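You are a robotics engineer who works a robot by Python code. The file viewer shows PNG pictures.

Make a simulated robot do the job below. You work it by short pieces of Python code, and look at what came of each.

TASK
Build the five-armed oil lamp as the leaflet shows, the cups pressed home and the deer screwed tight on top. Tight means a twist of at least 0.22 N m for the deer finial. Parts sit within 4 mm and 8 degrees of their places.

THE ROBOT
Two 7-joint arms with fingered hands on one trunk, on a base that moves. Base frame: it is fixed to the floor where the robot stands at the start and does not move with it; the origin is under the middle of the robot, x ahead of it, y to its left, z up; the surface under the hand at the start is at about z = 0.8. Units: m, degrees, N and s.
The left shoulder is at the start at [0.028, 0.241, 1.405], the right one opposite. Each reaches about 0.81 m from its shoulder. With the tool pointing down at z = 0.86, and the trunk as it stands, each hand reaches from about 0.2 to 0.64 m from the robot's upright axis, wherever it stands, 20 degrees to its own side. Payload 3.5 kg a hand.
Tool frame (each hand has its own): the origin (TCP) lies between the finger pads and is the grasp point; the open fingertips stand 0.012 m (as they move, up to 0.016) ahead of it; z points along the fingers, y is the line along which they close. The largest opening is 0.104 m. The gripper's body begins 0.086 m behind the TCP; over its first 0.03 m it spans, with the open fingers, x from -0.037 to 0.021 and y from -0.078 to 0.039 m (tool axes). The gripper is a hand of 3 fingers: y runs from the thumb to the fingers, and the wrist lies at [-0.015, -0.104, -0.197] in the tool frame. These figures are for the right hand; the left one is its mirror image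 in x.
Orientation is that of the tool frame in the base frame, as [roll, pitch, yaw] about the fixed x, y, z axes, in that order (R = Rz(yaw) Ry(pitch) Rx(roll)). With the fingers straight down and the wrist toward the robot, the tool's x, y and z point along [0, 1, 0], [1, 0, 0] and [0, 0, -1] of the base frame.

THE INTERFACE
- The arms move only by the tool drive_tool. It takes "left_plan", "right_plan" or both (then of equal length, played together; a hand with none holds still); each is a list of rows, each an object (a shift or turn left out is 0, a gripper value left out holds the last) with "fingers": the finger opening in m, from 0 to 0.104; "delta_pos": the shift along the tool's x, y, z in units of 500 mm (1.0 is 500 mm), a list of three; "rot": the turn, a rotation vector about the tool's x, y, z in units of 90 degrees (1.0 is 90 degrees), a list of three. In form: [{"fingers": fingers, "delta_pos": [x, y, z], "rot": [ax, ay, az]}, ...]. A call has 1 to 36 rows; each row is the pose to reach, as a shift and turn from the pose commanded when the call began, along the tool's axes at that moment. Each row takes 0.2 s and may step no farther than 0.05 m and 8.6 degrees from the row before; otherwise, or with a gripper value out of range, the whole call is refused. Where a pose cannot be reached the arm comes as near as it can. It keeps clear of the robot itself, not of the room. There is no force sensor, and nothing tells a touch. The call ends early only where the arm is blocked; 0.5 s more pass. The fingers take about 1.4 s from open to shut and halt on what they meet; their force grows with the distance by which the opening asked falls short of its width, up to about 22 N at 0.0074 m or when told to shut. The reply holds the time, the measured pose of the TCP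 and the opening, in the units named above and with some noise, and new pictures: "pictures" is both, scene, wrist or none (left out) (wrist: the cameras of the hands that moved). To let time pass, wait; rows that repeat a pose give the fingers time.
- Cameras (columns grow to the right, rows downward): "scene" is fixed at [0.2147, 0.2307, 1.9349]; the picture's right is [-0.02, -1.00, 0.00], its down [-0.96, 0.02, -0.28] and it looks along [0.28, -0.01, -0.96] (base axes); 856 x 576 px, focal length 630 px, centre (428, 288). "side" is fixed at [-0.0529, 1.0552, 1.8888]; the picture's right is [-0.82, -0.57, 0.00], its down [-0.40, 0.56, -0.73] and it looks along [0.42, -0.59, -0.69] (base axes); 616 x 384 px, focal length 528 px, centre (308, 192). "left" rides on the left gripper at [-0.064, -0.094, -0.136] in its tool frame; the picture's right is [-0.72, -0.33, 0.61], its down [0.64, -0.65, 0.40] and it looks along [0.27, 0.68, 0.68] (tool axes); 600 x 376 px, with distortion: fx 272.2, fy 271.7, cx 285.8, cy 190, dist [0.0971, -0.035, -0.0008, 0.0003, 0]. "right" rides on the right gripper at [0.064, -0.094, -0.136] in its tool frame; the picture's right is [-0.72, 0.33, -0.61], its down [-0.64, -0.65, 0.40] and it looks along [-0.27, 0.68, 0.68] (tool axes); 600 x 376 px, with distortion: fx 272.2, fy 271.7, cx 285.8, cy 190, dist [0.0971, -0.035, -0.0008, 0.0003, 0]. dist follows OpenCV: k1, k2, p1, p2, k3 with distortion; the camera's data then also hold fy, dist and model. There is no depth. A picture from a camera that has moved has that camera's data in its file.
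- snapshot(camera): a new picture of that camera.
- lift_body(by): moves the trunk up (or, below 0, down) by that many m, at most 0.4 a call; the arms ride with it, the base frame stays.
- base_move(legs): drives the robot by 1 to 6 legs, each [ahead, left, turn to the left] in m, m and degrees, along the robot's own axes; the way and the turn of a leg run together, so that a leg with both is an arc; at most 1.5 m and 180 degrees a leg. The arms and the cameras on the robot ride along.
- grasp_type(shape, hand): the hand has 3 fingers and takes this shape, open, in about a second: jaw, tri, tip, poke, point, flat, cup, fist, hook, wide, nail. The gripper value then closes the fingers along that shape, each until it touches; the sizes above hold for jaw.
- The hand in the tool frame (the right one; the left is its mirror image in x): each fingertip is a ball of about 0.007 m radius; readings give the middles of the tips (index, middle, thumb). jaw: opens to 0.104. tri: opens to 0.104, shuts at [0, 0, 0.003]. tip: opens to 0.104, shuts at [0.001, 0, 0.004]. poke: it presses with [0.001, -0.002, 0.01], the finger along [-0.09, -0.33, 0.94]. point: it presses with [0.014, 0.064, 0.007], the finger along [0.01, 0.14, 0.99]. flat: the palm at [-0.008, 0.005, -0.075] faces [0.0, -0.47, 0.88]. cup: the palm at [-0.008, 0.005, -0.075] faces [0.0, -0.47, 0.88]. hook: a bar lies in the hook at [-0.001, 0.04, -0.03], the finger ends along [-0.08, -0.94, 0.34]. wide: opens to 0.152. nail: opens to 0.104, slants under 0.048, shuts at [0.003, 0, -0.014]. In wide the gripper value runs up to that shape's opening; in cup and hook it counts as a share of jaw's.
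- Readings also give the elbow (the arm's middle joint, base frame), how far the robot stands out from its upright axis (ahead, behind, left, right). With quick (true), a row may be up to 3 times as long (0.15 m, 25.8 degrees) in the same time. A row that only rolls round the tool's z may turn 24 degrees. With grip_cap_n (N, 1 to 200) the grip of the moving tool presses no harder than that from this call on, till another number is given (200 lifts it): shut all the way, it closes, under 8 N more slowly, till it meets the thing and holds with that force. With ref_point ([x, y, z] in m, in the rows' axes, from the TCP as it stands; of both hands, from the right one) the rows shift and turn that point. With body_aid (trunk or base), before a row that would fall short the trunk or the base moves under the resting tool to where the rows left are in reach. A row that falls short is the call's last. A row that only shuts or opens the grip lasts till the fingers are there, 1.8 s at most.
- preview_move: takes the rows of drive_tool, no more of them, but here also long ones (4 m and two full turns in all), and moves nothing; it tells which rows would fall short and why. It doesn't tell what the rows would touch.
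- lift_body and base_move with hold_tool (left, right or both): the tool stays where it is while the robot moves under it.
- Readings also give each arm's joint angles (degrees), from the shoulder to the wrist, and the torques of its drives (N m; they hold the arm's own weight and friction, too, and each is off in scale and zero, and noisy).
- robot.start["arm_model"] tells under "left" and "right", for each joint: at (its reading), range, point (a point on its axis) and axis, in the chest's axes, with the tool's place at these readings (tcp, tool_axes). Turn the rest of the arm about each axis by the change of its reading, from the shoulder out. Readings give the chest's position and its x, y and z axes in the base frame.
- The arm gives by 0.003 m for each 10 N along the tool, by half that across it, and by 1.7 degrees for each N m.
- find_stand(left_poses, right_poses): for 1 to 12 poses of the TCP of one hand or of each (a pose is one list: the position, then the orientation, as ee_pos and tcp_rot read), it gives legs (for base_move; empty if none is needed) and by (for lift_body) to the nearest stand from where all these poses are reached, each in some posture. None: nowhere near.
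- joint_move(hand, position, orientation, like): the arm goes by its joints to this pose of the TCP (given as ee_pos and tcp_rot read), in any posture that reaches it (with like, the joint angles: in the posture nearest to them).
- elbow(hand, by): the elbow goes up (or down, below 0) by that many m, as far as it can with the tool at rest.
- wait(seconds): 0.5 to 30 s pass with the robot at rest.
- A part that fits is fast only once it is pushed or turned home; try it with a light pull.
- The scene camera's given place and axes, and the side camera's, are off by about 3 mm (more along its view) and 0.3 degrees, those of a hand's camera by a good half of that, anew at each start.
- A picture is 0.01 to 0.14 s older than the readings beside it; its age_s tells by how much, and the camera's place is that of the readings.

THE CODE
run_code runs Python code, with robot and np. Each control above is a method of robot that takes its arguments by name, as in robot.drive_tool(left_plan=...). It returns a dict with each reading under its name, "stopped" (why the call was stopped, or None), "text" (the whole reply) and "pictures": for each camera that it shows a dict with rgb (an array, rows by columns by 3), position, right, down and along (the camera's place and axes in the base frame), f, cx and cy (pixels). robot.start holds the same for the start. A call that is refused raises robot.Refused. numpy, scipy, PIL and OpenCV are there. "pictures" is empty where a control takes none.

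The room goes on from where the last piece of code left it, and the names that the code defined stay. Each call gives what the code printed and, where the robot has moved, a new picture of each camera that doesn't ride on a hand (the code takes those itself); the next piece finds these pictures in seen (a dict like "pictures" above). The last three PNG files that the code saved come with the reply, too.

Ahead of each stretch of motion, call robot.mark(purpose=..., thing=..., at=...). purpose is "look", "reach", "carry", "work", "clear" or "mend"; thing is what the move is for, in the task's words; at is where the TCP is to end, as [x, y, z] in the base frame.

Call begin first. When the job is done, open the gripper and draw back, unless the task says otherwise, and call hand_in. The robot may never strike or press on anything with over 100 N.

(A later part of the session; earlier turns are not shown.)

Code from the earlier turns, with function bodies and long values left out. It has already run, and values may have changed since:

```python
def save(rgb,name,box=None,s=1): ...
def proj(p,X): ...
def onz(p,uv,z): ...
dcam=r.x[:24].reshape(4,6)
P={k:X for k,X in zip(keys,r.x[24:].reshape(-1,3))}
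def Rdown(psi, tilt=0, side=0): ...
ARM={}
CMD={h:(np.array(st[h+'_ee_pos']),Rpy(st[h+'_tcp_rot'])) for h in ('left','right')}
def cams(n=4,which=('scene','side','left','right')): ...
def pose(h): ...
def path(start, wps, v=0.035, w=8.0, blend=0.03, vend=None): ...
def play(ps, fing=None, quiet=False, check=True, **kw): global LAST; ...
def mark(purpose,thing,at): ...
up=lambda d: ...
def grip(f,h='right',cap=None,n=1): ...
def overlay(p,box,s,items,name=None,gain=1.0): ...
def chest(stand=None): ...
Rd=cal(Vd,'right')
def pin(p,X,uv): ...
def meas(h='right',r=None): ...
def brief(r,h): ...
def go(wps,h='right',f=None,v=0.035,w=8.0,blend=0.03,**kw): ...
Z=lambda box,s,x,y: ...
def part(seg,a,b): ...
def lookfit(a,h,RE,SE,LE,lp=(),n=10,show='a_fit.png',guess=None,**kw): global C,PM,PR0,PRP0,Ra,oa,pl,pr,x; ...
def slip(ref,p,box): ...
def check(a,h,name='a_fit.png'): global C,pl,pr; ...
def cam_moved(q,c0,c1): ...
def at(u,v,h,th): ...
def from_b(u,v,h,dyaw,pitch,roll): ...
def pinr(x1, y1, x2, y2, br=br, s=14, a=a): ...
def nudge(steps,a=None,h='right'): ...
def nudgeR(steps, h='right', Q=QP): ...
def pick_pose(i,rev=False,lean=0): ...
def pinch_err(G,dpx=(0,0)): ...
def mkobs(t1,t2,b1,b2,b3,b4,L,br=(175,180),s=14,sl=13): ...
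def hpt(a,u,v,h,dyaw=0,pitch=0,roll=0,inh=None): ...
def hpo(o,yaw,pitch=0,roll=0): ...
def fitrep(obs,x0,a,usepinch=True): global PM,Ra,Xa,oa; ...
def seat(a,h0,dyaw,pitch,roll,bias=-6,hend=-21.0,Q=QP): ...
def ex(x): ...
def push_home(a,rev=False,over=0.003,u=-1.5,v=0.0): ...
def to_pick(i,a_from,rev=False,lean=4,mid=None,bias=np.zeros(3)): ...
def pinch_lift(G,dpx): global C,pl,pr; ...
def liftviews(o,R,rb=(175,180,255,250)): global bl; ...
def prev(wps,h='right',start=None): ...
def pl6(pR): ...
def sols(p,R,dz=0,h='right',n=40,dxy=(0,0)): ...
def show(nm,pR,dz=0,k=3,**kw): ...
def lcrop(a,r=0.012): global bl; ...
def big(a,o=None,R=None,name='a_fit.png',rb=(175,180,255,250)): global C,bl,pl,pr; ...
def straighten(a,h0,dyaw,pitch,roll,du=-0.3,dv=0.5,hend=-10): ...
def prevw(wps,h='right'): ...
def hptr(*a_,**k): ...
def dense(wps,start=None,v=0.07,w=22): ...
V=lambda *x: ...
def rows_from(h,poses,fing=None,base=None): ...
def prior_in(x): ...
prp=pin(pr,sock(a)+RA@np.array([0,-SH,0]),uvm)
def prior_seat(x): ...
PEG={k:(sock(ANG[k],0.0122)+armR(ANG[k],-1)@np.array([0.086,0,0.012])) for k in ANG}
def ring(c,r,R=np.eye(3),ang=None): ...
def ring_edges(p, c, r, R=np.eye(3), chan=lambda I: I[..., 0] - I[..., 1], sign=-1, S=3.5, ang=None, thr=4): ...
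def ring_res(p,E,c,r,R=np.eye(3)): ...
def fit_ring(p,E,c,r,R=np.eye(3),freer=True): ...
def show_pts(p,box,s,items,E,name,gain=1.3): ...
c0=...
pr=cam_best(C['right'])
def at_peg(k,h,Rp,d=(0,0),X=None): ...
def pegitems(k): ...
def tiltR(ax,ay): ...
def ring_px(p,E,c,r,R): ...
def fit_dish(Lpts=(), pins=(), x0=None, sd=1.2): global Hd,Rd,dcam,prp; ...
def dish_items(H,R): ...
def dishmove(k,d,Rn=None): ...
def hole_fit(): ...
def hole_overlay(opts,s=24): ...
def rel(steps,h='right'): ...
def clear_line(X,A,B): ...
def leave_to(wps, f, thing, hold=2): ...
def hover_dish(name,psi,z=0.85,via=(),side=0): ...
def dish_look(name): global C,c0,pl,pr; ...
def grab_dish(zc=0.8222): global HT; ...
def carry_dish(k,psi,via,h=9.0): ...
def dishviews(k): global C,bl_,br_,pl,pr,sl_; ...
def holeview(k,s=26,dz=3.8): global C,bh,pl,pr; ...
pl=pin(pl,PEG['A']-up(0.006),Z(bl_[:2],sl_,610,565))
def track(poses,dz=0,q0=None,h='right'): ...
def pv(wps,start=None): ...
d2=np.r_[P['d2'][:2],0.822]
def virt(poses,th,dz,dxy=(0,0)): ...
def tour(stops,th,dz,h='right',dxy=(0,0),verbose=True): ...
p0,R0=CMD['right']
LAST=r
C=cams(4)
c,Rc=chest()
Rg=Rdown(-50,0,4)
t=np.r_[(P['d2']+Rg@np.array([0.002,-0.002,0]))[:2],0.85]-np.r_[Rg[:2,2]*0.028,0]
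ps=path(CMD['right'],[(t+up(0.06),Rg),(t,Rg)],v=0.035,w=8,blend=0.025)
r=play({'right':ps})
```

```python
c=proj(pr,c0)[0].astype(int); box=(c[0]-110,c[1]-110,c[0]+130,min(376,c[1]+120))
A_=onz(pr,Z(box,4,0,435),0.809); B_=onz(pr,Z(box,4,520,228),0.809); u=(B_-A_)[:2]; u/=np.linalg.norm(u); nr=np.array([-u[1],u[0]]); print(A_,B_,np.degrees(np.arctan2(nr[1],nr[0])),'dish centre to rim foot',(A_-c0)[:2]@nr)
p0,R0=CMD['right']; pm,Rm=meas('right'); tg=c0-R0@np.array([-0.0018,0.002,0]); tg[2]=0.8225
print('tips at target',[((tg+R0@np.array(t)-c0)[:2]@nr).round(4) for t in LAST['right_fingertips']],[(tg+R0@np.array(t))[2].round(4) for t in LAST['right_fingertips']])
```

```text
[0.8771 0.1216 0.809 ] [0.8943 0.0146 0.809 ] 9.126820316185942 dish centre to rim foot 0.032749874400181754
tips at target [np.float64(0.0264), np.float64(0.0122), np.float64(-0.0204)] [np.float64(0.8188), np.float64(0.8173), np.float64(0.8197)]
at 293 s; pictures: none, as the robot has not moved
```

```python
tg=c0-R0@np.array([-0.001,0.0022,0]); tg[2]=0.8228; d=tg-pm; p1=p0+d
mark('reach','dish',p1)
ps=[(np.r_[(p0+0.8*d)[:2],p1[2]+0.016],R0),(p1+up(0.006),R0),(p1,R0)]
play({'right':ps},{'right':[0.068,0.067,0.0645]},check=False); print('target',tg)
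dish_look('d2')
```

```text
right t 293.7 pos [0.8531 0.0602 0.8248] err mm [ 2.  -1.7  2.2] rot err [-0.11 -0.11 -0.03] w 0.0641 elbow [0.5158, 0.025, 1.1033] q [74.0, 49.7, -78.9, 35.7, 47.8, -66.1, 93.4] tq [11.8, 5.57, 2.69, 0.69, -0.33, 0.04, 0.21] chest z 1.1882 
target [0.8534 0.0607 0.8228]
[0.853  0.0585 0.82  ] r 27.81 res 0.07 37 dish in tool [-1.5  1.2  4.7]
at 294 s; pictures: scene, side, a_right.png
```

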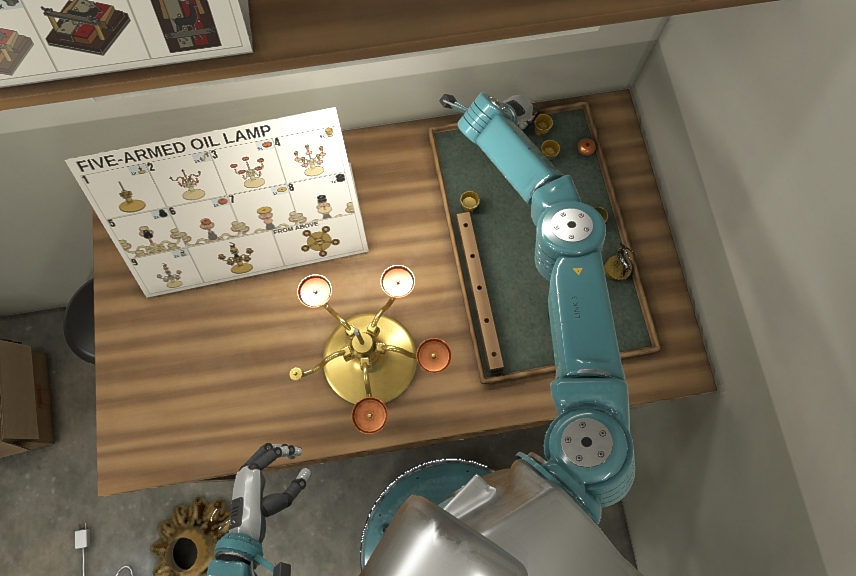

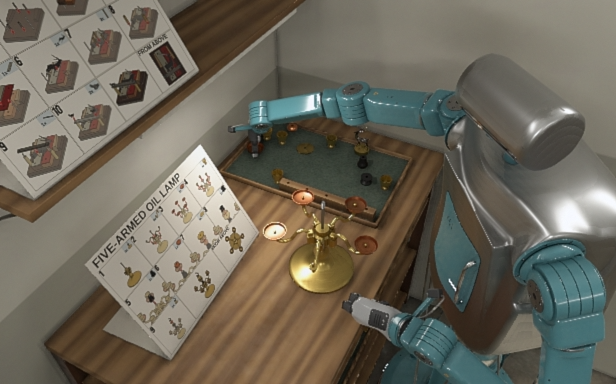

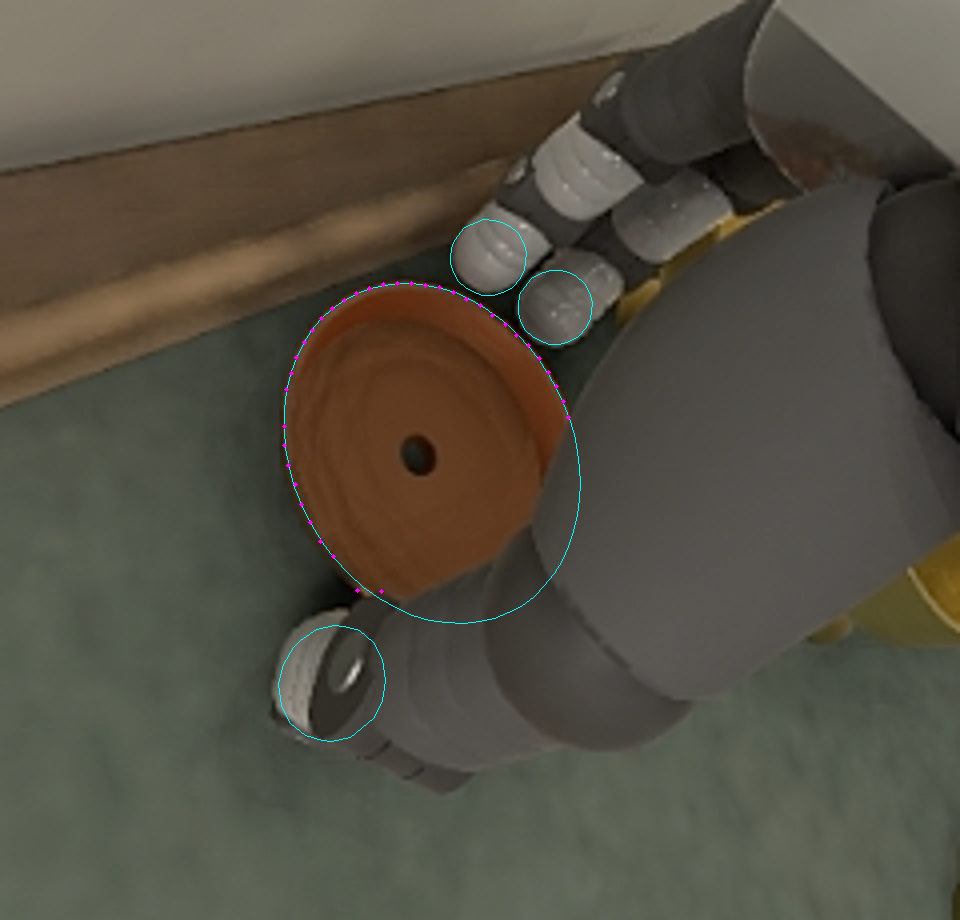

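```python
play({'right':rel([(-0.2,0.3,-2.3)])},{'right':[0.061]},check=False)
r=grip(0.045,cap=8); t=np.array(r['right_fingertips']); assert t[0,1]-t[2,1]>0.057
pm,Rm=meas('right'); HT=(np.array([-0.0022,0.0012,(pm[2]-0.812)]),Rm.T@np.eye(3)); print(HT)
def carry_dish(k,Rp,via,h=9.0,lift=(0,0,0.045)):
    p0,R0=CMD['right']
    wps=[(p0+np.array(lift),R0)]+list(via)+[at_peg(k,h+26,Rp,X=HT[0]),at_peg(k,h,Rp,X=HT[0])]
    ps=path(CMD['right'],wps,v=0.035,w=8,blend=0.018)
    if ps[-2][0][2]-ps[-1][0][2]>0.008: ps=ps[:-1]+[at_peg(k,h+3,Rp,X=HT[0]),ps[-1]]
    if ps[0][0][2]-p0[2]>0.008: ps=[(p0+up(0.005),R0)]+ps
    mark('carry','dish',ps[-1][0]); r=play({'right':ps}); print(len(ps),r['right_fingertips'])
    dishviews(k)
carry_dish('E',Rdown(100,0,4),[(np.array([0.64,0.22,1.0]),Rdown(20,0,4)),(np.array([0.50,0.42,1.015]),Rdown(65,0,4))],h=9,lift=(-0.004,0.002,0.05))
```

```text
right t 294.4 pos [0.8539 0.0602 0.8212] err mm [ 3.  -2.   0.8] rot err [-0.17 -0.16 -0.08] w 0.0606 elbow [0.5148, 0.0259, 1.0992] q [73.8, 49.1, -78.8, 34.7, 47.7, -65.7, 93.3] tq [12.18, 3.78, 2.56, 0.89, -0.16, 0.14, 0.22] chest z 1.1883 
right t 295.8 pos [0.8537 0.0616 0.8209] err mm [ 2.8 -0.6  0.6] rot err [-0.09 -0.11 -0.05] w 0.047 elbow [0.5148, 0.0259, 1.0992] q [73.8, 49.0, -78.8, 34.7, 47.8, -65.6, 93.3] tq [12.22, 5.06, 2.64, 0.37, -0.3, 0.11, 0.17] chest z 1.1882 
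tips [[0.0072, 0.0297, 0.0036], [-0.0113, 0.031, 0.0031], [-0.0004, -0.0309, 0.0029]]
(array([-0.0022,  0.0012,  0.0089]), array([[ 0.7646,  0.6406,  0.0702],
       [ 0.6421, -0.7667,  0.0025],
       [ 0.0554,  0.0431, -0.9975]]))
right t 301.5 pos [0.3681 0.4299 0.9736] err mm [ 2.5 -1.   0.6] rot err [ 0.16  0.27 -0.28] w 0.047 elbow [0.5221, 0.0752, 1.136] q [85.6, 41.3, -78.9, 118.1, 73.9, -60.4, 21.9] tq [11.19, -0.2, 5.41, 1.03, -0.02, 0.77, 0.14] chest z 1.1891 
26 [[0.0058, 0.0311, 0.0037], [-0.0107, 0.0305, 0.004], [-0.0004, -0.0309, 0.0029]]
[260  79 358 147] 12
at 302 s; pictures: scene, side, a_right.png, a_left.png
```

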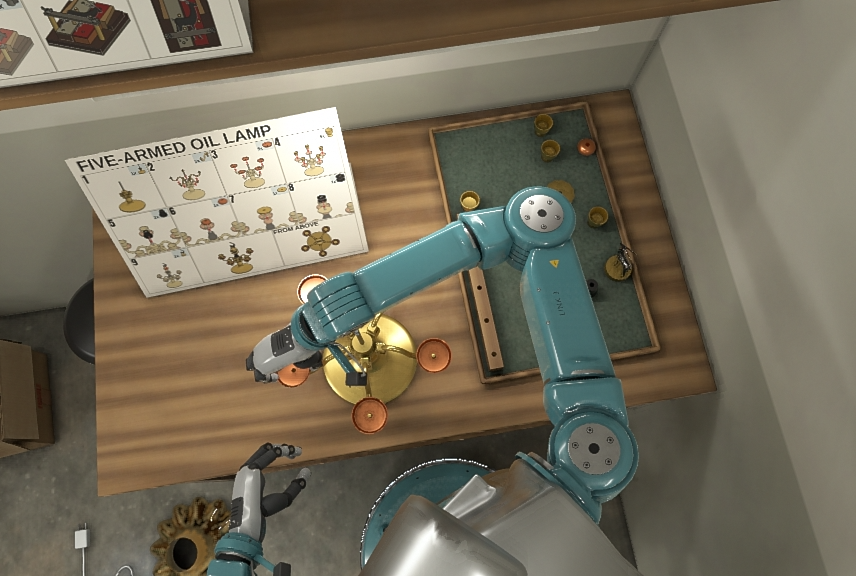

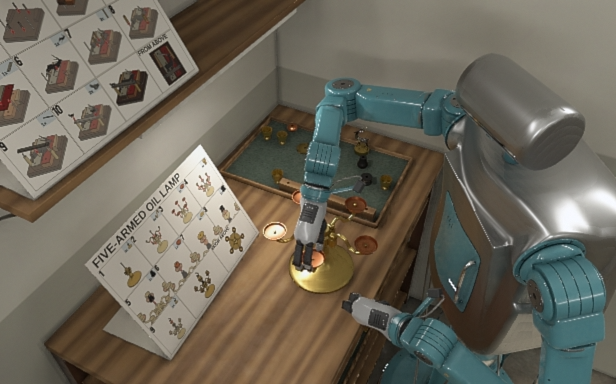

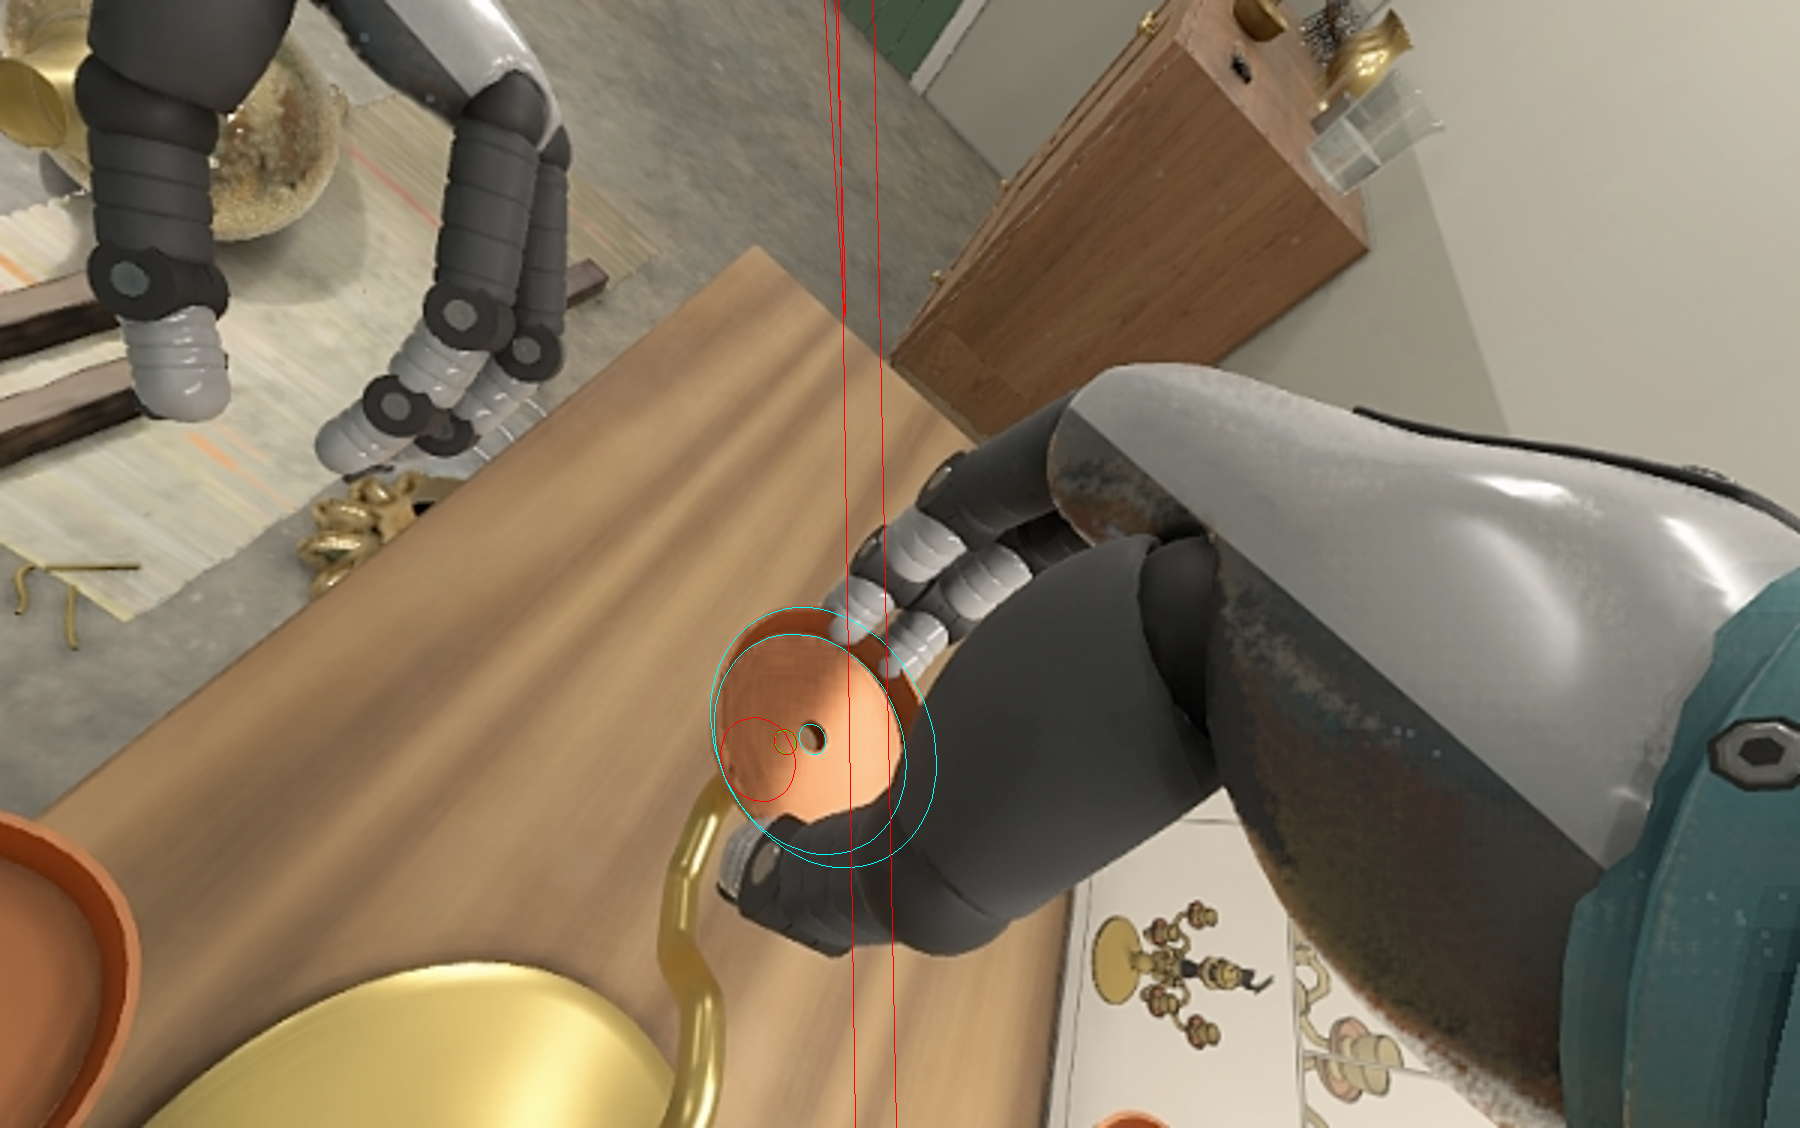

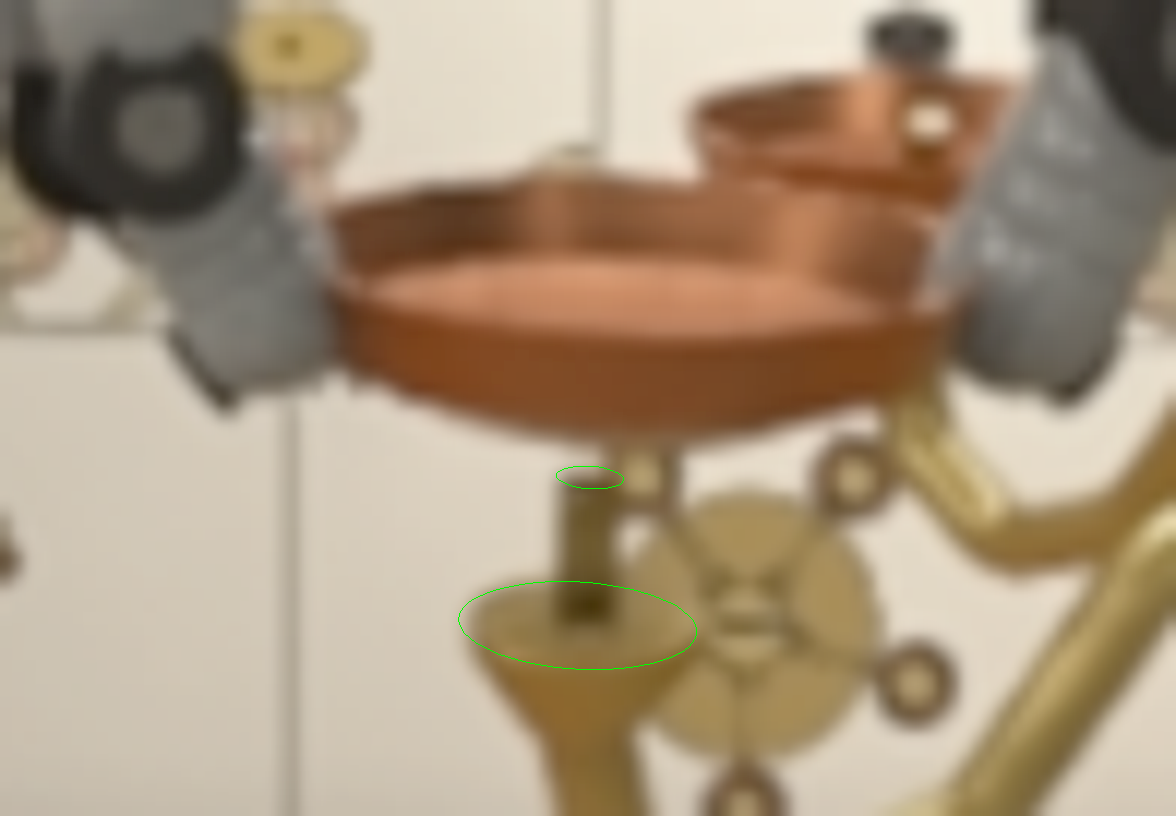

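```python
Lp=[Z(bl_,sl_,*u) for u in [(340,212),(420,187),(520,175),(620,173),(420,318),(520,332),(620,339),(720,338),(820,332),(900,320)]]
E=fit_dish(Lp); print('hole - peg',((Hd-PEG['E'])*1000).round(1),'tilt',np.degrees(Rd[:2,2]).round(1))
overlay(pl,bl_,sl_,pegitems('E')+dish_items(Hd,Rd),'a_left.png',gain=1.3)
c=proj(prp,Hd)[0].astype(int); show_pts(prp,(c[0]-70,c[1]-65,c[0]+70,c[1]+65),7,dish_items(Hd,Rd)+pegitems('E'),E,'a_right.png',gain=1.0)
```

```text
cam offset [ 0.3 -2.1  1.4] hole in tool [-2.7  2.8 10.6] normal in tool [1.8 1.2] rms 0.79
hole - peg [ 2.8 -1.4  9.2] tilt [2.2 1.4]
at 302 s; pictures: a_left.png, a_right.png
```

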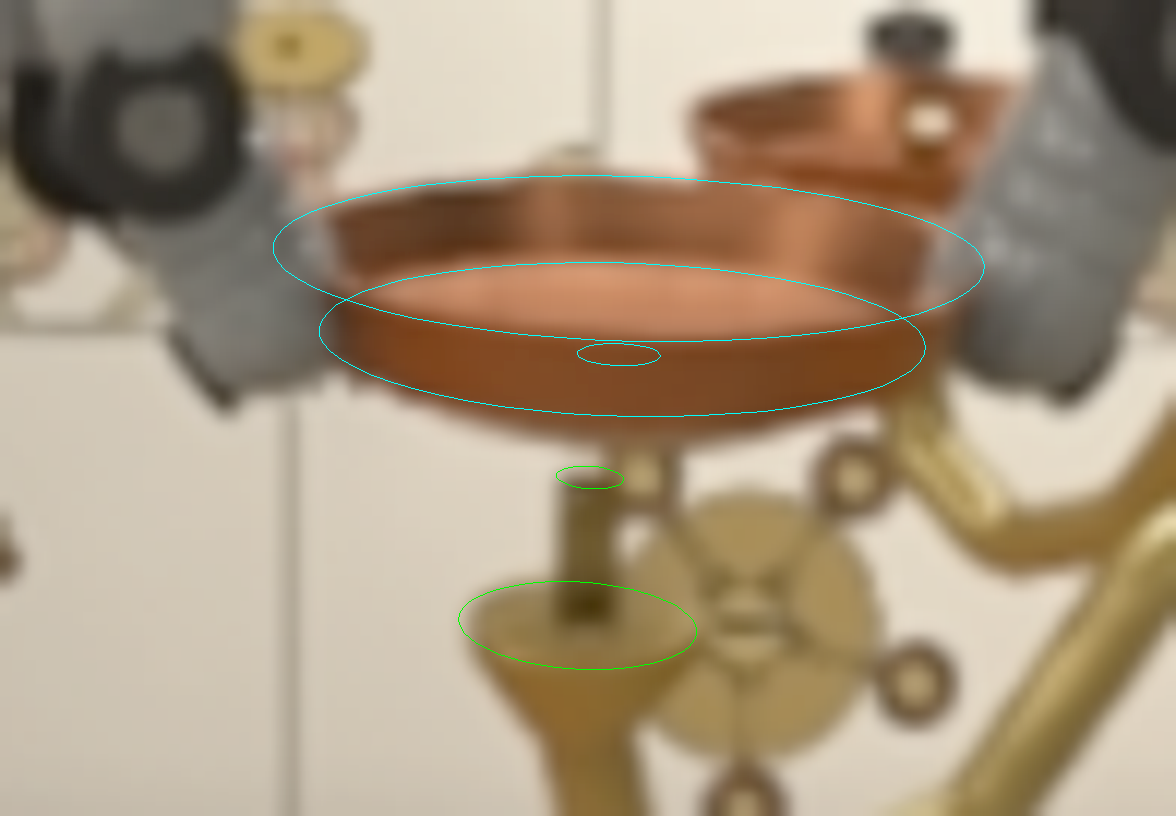

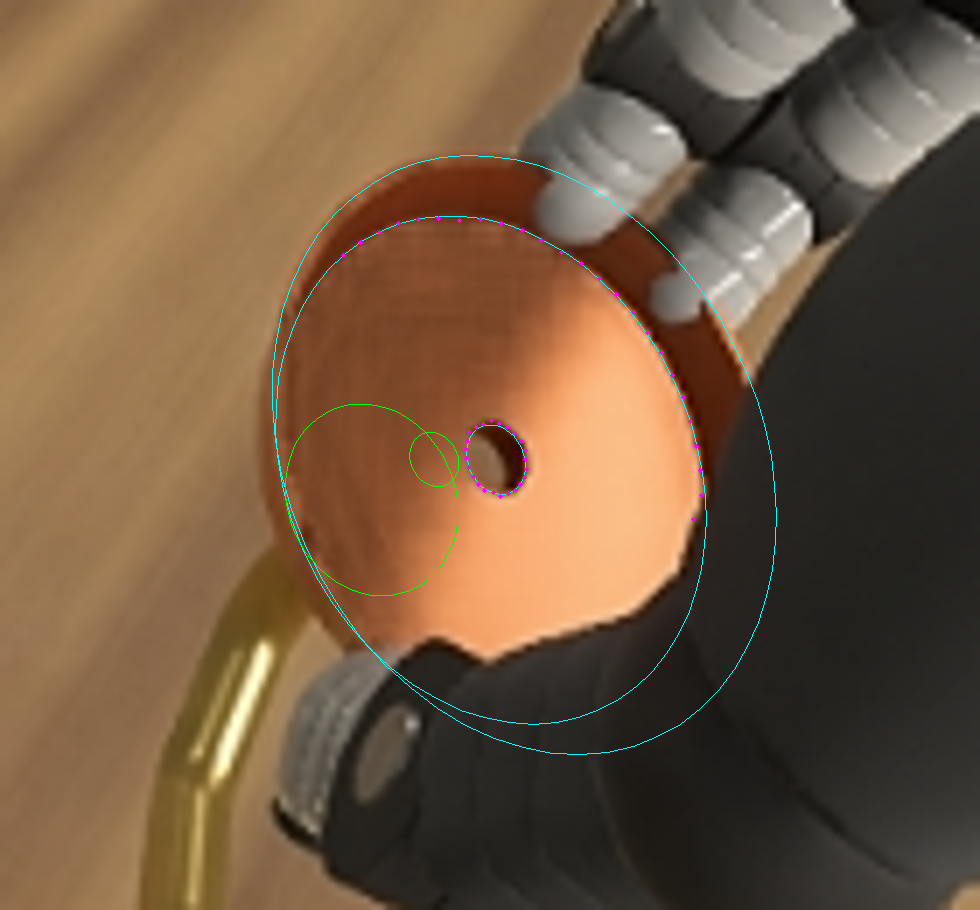

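```python
pm,Rm=meas('right'); HT=(Rm.T@(Hd-dcam-pm),Rm.T@Rd)
play({'right':rel([(-1.8,2.2,-2.0),(-2.0,2.4,-5.2)])},check=False); holeview('E',dz=4.0)
```

```text
right t 302.2 pos [0.3651 0.4333 0.9693] err mm [ 1.5 -0.   1.5] rot err [ 0.13  0.31 -0.29] w 0.047 elbow [0.5216, 0.0797, 1.1341] q [85.2, 40.6, -79.1, 117.8, 73.1, -60.3, 22.4] tq [11.38, 0.25, 5.47, 1.34, -0.01, 0.8, 0.22] chest z 1.1889 
hole moved in hand, px [ 0.2 -0.1]
px per mm x,y,z [[1.05, 1.04], [0.74, -1.03], [0.78, -0.48]]
at 302 s; pictures: scene, side, a_right.png, a_left.png
```

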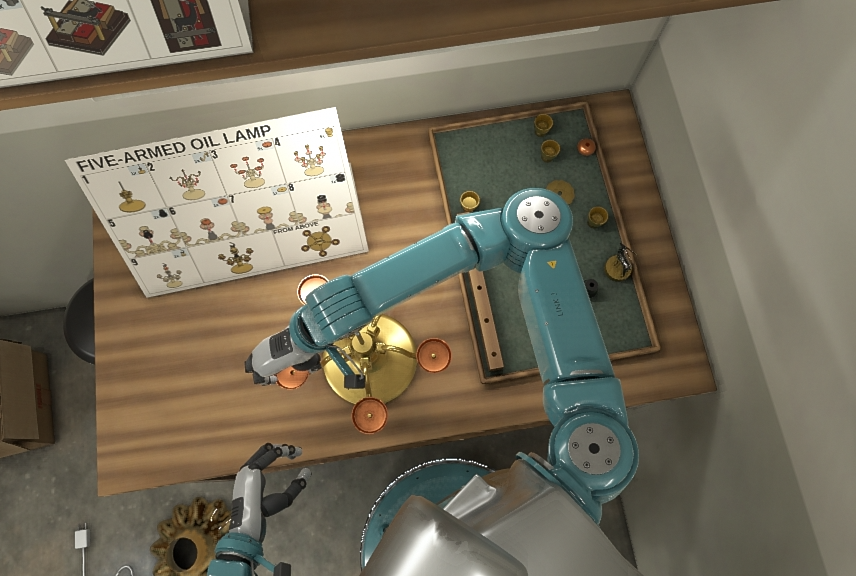

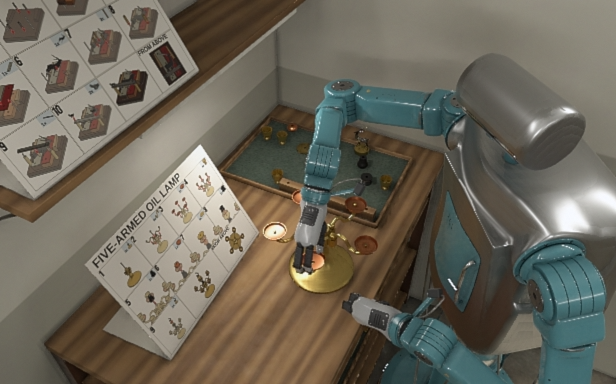

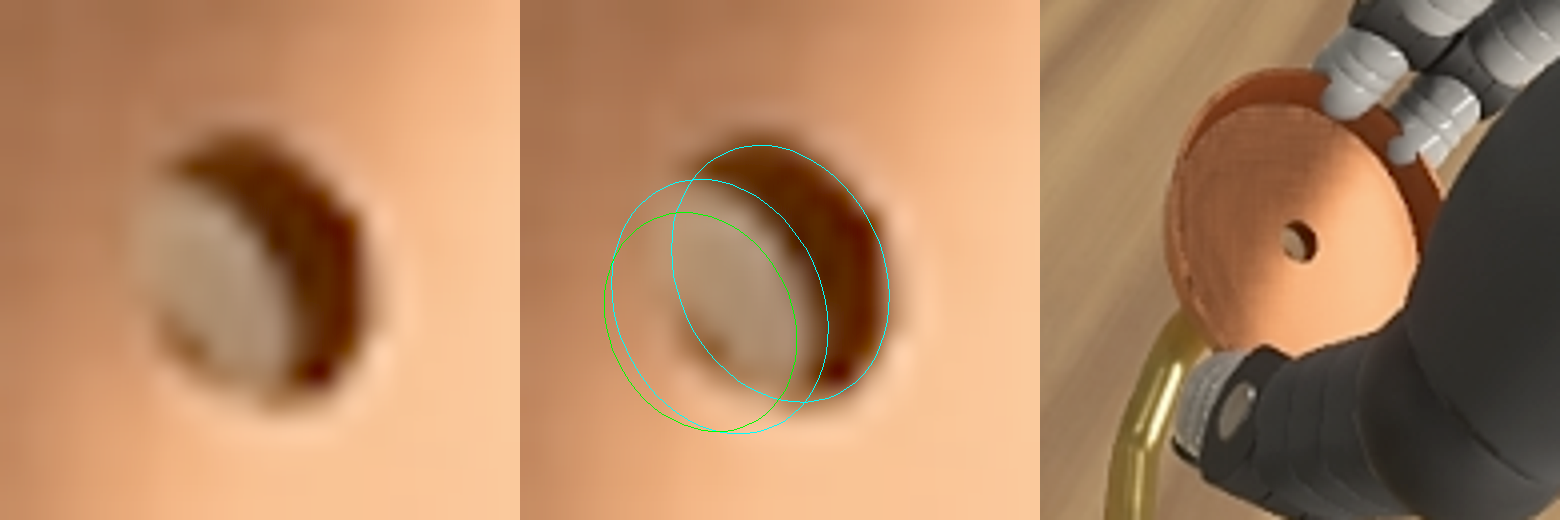

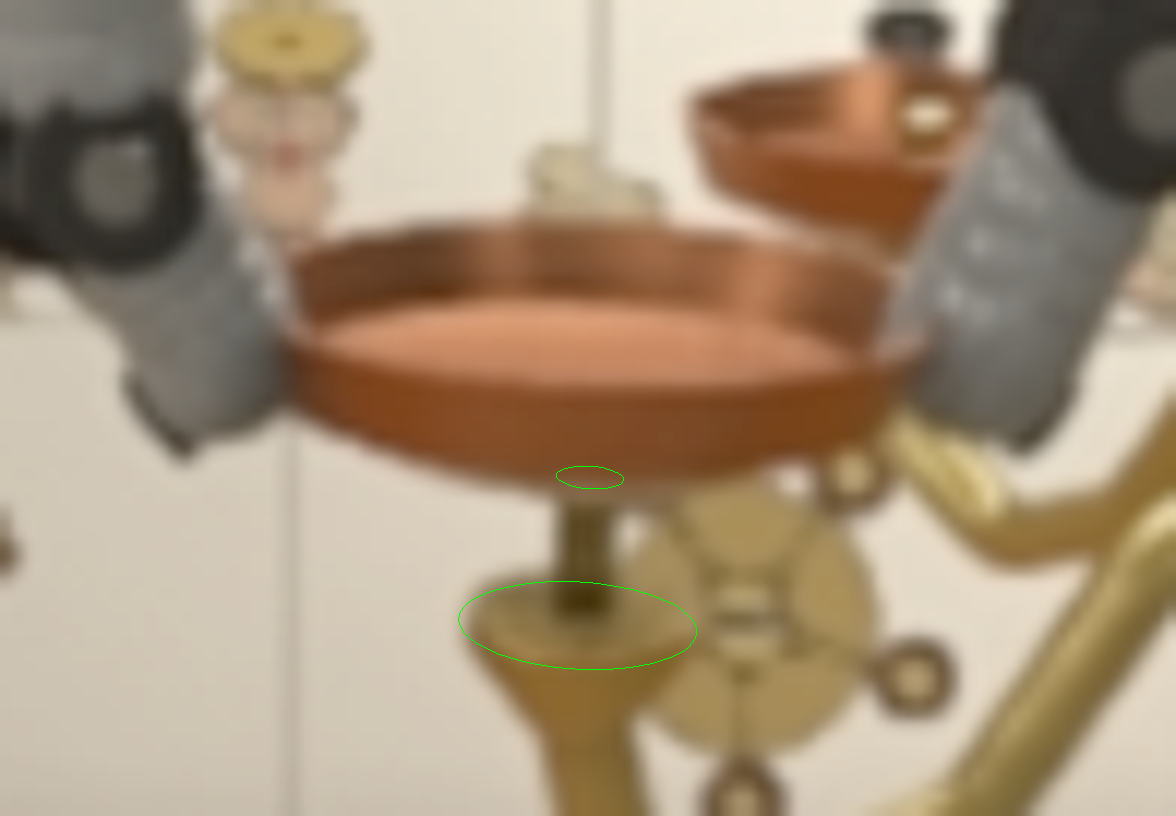

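```python
print(pr['rgb'][bh[1]+6:bh[1]+16,bh[0]+4:bh[0]+13].transpose(2,0,1)); print('table',pr['rgb'][230,215],pr['rgb'][190,240])
# re-pin the left camera on peg E
pl2=pin(pl,PEG['E']-up(0.0125),Z(bl_,sl_,575,620)); pl=pl2
Lp=[Z(bl_,sl_,*u) for u in [(310,258),(380,235),(480,222),(580,220),(680,227),(780,242),(860,264),(380,363),(480,380),(580,387),(680,388),(780,380),(860,366)]]
E=fit_dish(Lp); print('hole - peg',((Hd-PEG['E'])*1000).round(1),'tilt',np.degrees(Rd[:2,2]).round(1))
overlay(pl,bl_,sl_,pegitems('E')+dish_items(Hd,Rd),'a_left.png',gain=1.3)
```

```text
[[[148 147 115  70  61  60  61  96 178]
  [152 153 144 121  80  51  55  56  87]
  [152 160 158 154 147  75  48  54  51]
  [156 162 153 146 148 139  53  50  53]
  [164 164 152 145 143 145  99  48  54]
  [170 160 147 146 141 143 123  62  56]
  [177 175 129 135 142 141 137  79  57]
  [185 189 145 108 142 141 138  80  58]
  [197 201 210 164 142 142 128  72  65]
  [205 210 226 230 211 194 152 155 184]]

 [[ 87  90  65  27  20  19  16  43 113]
  [ 92  99  99  83  44  15  17  12  34]
  [ 92 110 117 118 112  42  13  17   7]
  [ 96 112 112 109 114 106  20  16  13]
  [102 112 110 108 108 110  65  14  16]
  [105 103 101 108 105 108  88  27  17]
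  [108 113  77  94 105 104 101  42  16]
  [111 120  85  59 101 102 100  41  15]
  [120 125 140 103  90  96  83  26  15]
  [126 130 148 158 146 135  95  98 123]]

 [[ 51  55  33   0   0   0   0  13  76]
  [ 56  64  66  54  19   0   0   0   4]
  [ 55  73  82  86  84  19   0   0   0]
  [ 57  75  76  76  84  80   0   0   0]
  [ 62  74  74  74  77  82  43   0   0]
  [ 65  64  65  75  74  79  63   6   0]
  [ 66  73  42  61  74  75  75  19   0]
  [ 68  78  46  24  68  71  72  16   0]
  [ 74  79  96  62  52  60  50   0   0]
  [ 77  80  97 108  99  91  53  56  79]]]
table [162 126  85] [169 133  87]
cam offset [ 0.5 -2.7  2.1] hole in tool [-2.7  2.7 10.5] normal in tool [1.3 1. ] rms 0.86
hole - peg [0.  1.3 5.8] tilt [2.8 1.3]
at 302 s; pictures: a_left.png
```

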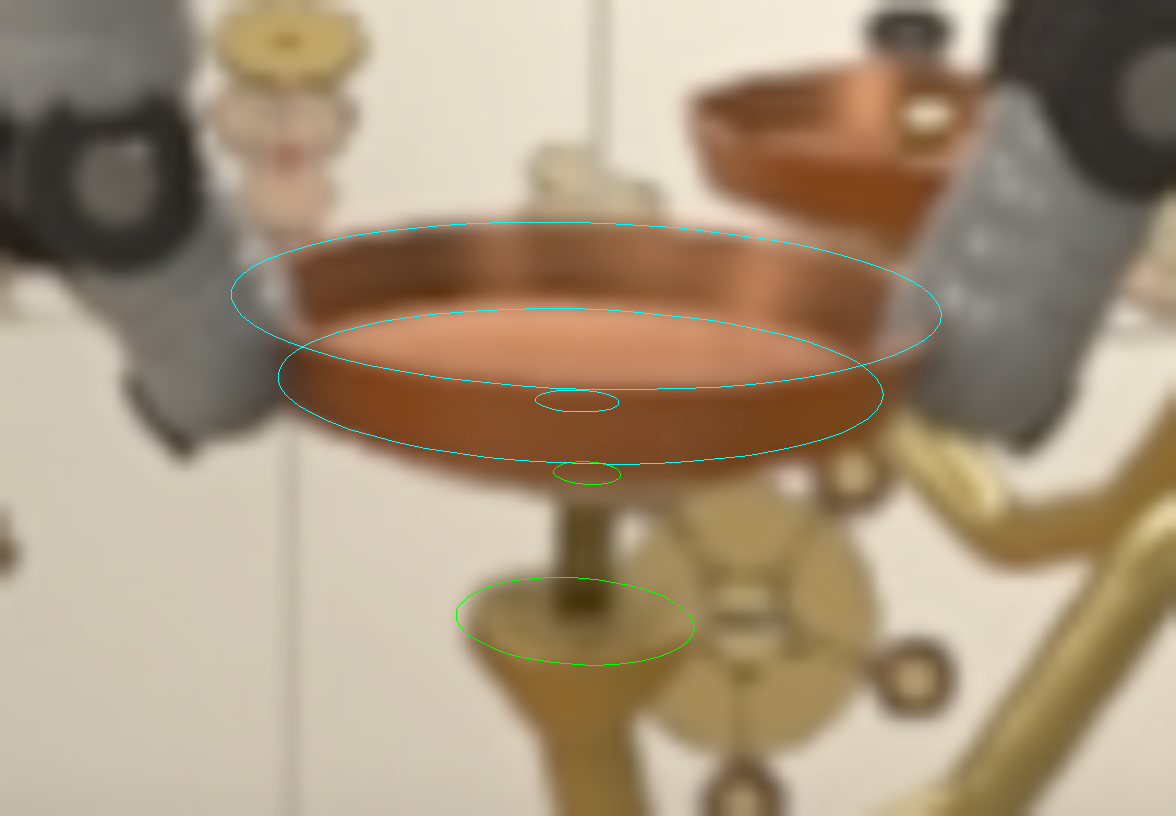

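```python
play({'right':rel([(0.3,-1.0,-1.2),(0.3,-1.0,-3.2)])},check=False); holeview('E',dz=2.6)
```

```text
right t 303.0 pos [0.3652 0.4318 0.9655] err mm [ 1.3 -0.5  0.9] rot err [ 0.2   0.34 -0.35] w 0.047 elbow [0.5197, 0.0794, 1.1354] q [84.7, 40.8, -79.3, 117.9, 72.6, -60.0, 22.3] tq [11.24, 0.92, 5.43, 1.1, 0.05, 0.8, 0.15] chest z 1.1889 
hole moved in hand, px [-0.1 -0. ]
px per mm x,y,z [[1.06, 1.04], [0.74, -1.03], [0.78, -0.48]]
at 303 s; pictures: scene, side, a_right.png, a_left.png
```

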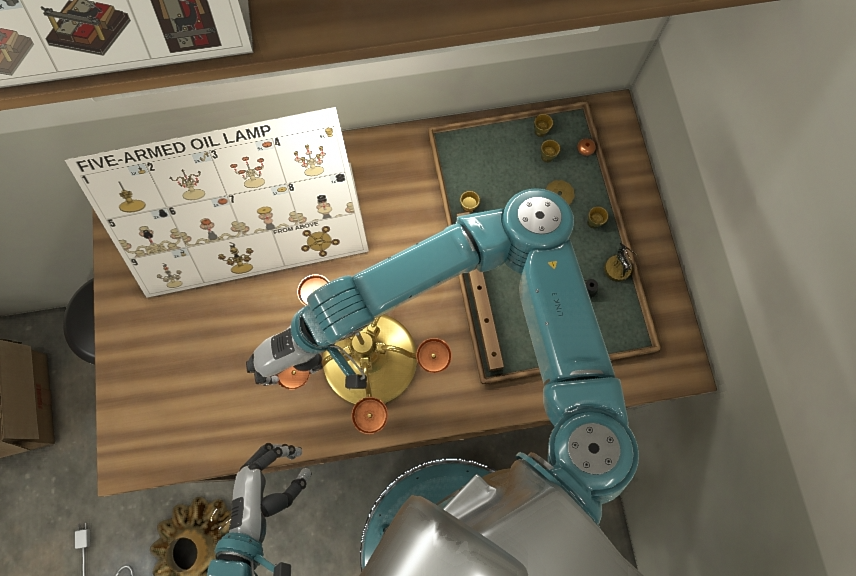

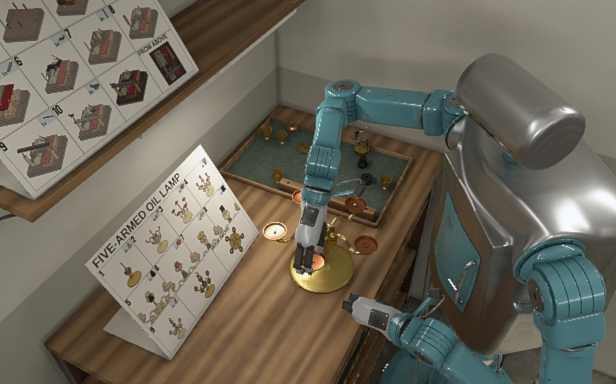

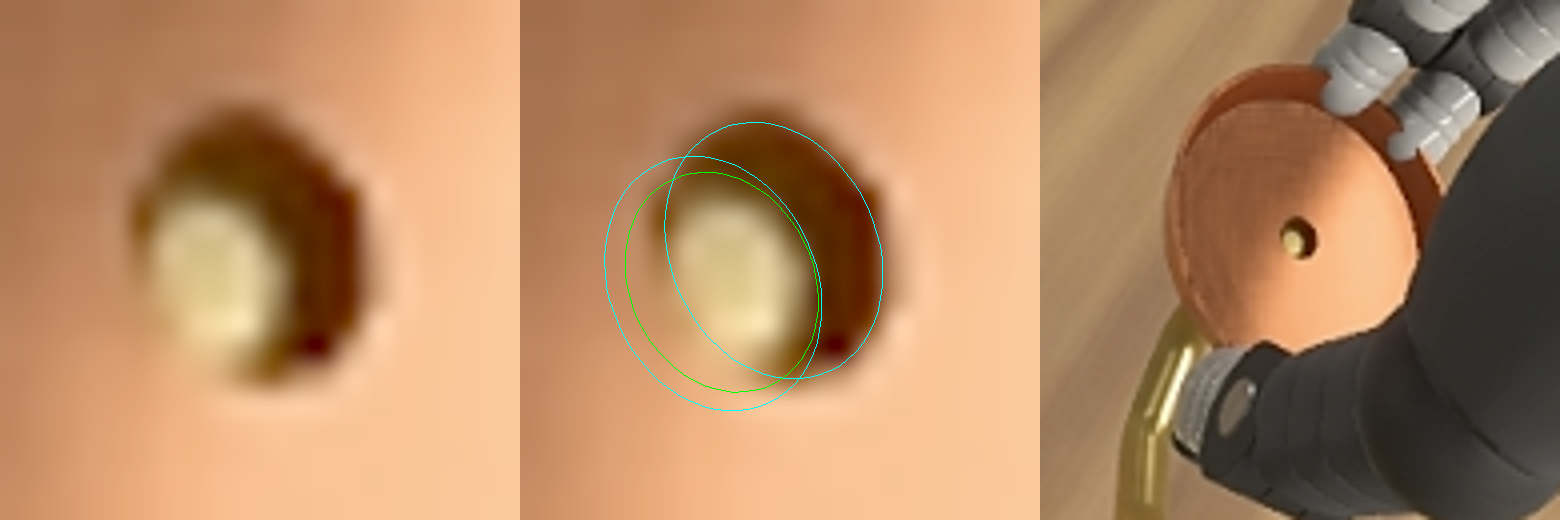

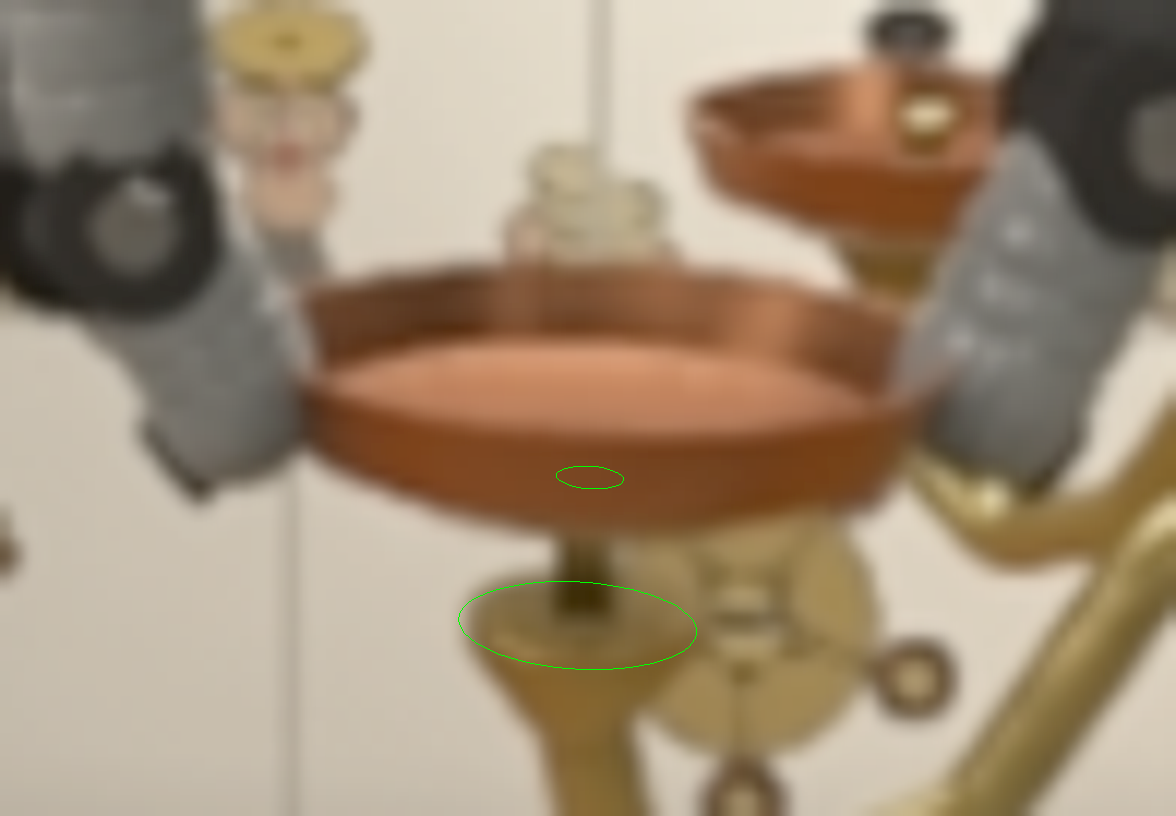

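```python
play({'right':rel([(0,0,-2.5),(0,0,-6.5),(0,0,-10.2)])},check=False); holeview('E',dz=-8)
```

```text
right t 303.9 pos [0.3648 0.4308 0.9566] err mm [ 0.8 -1.5  2.2] rot err [ 0.18  0.37 -0.25] w 0.0472 elbow [0.5207, 0.0755, 1.1265] q [83.6, 41.0, -79.8, 117.9, 71.4, -59.2, 22.2] tq [11.19, 0.74, 5.26, 1.3, 0.03, 0.66, 0.17] chest z 1.1889 
hole moved in hand, px [ 0.1 -0.1]
px per mm x,y,z [[1.05, 1.04], [0.74, -1.03], [0.78, -0.48]]
at 304 s; pictures: scene, side, a_right.png, a_left.png
```

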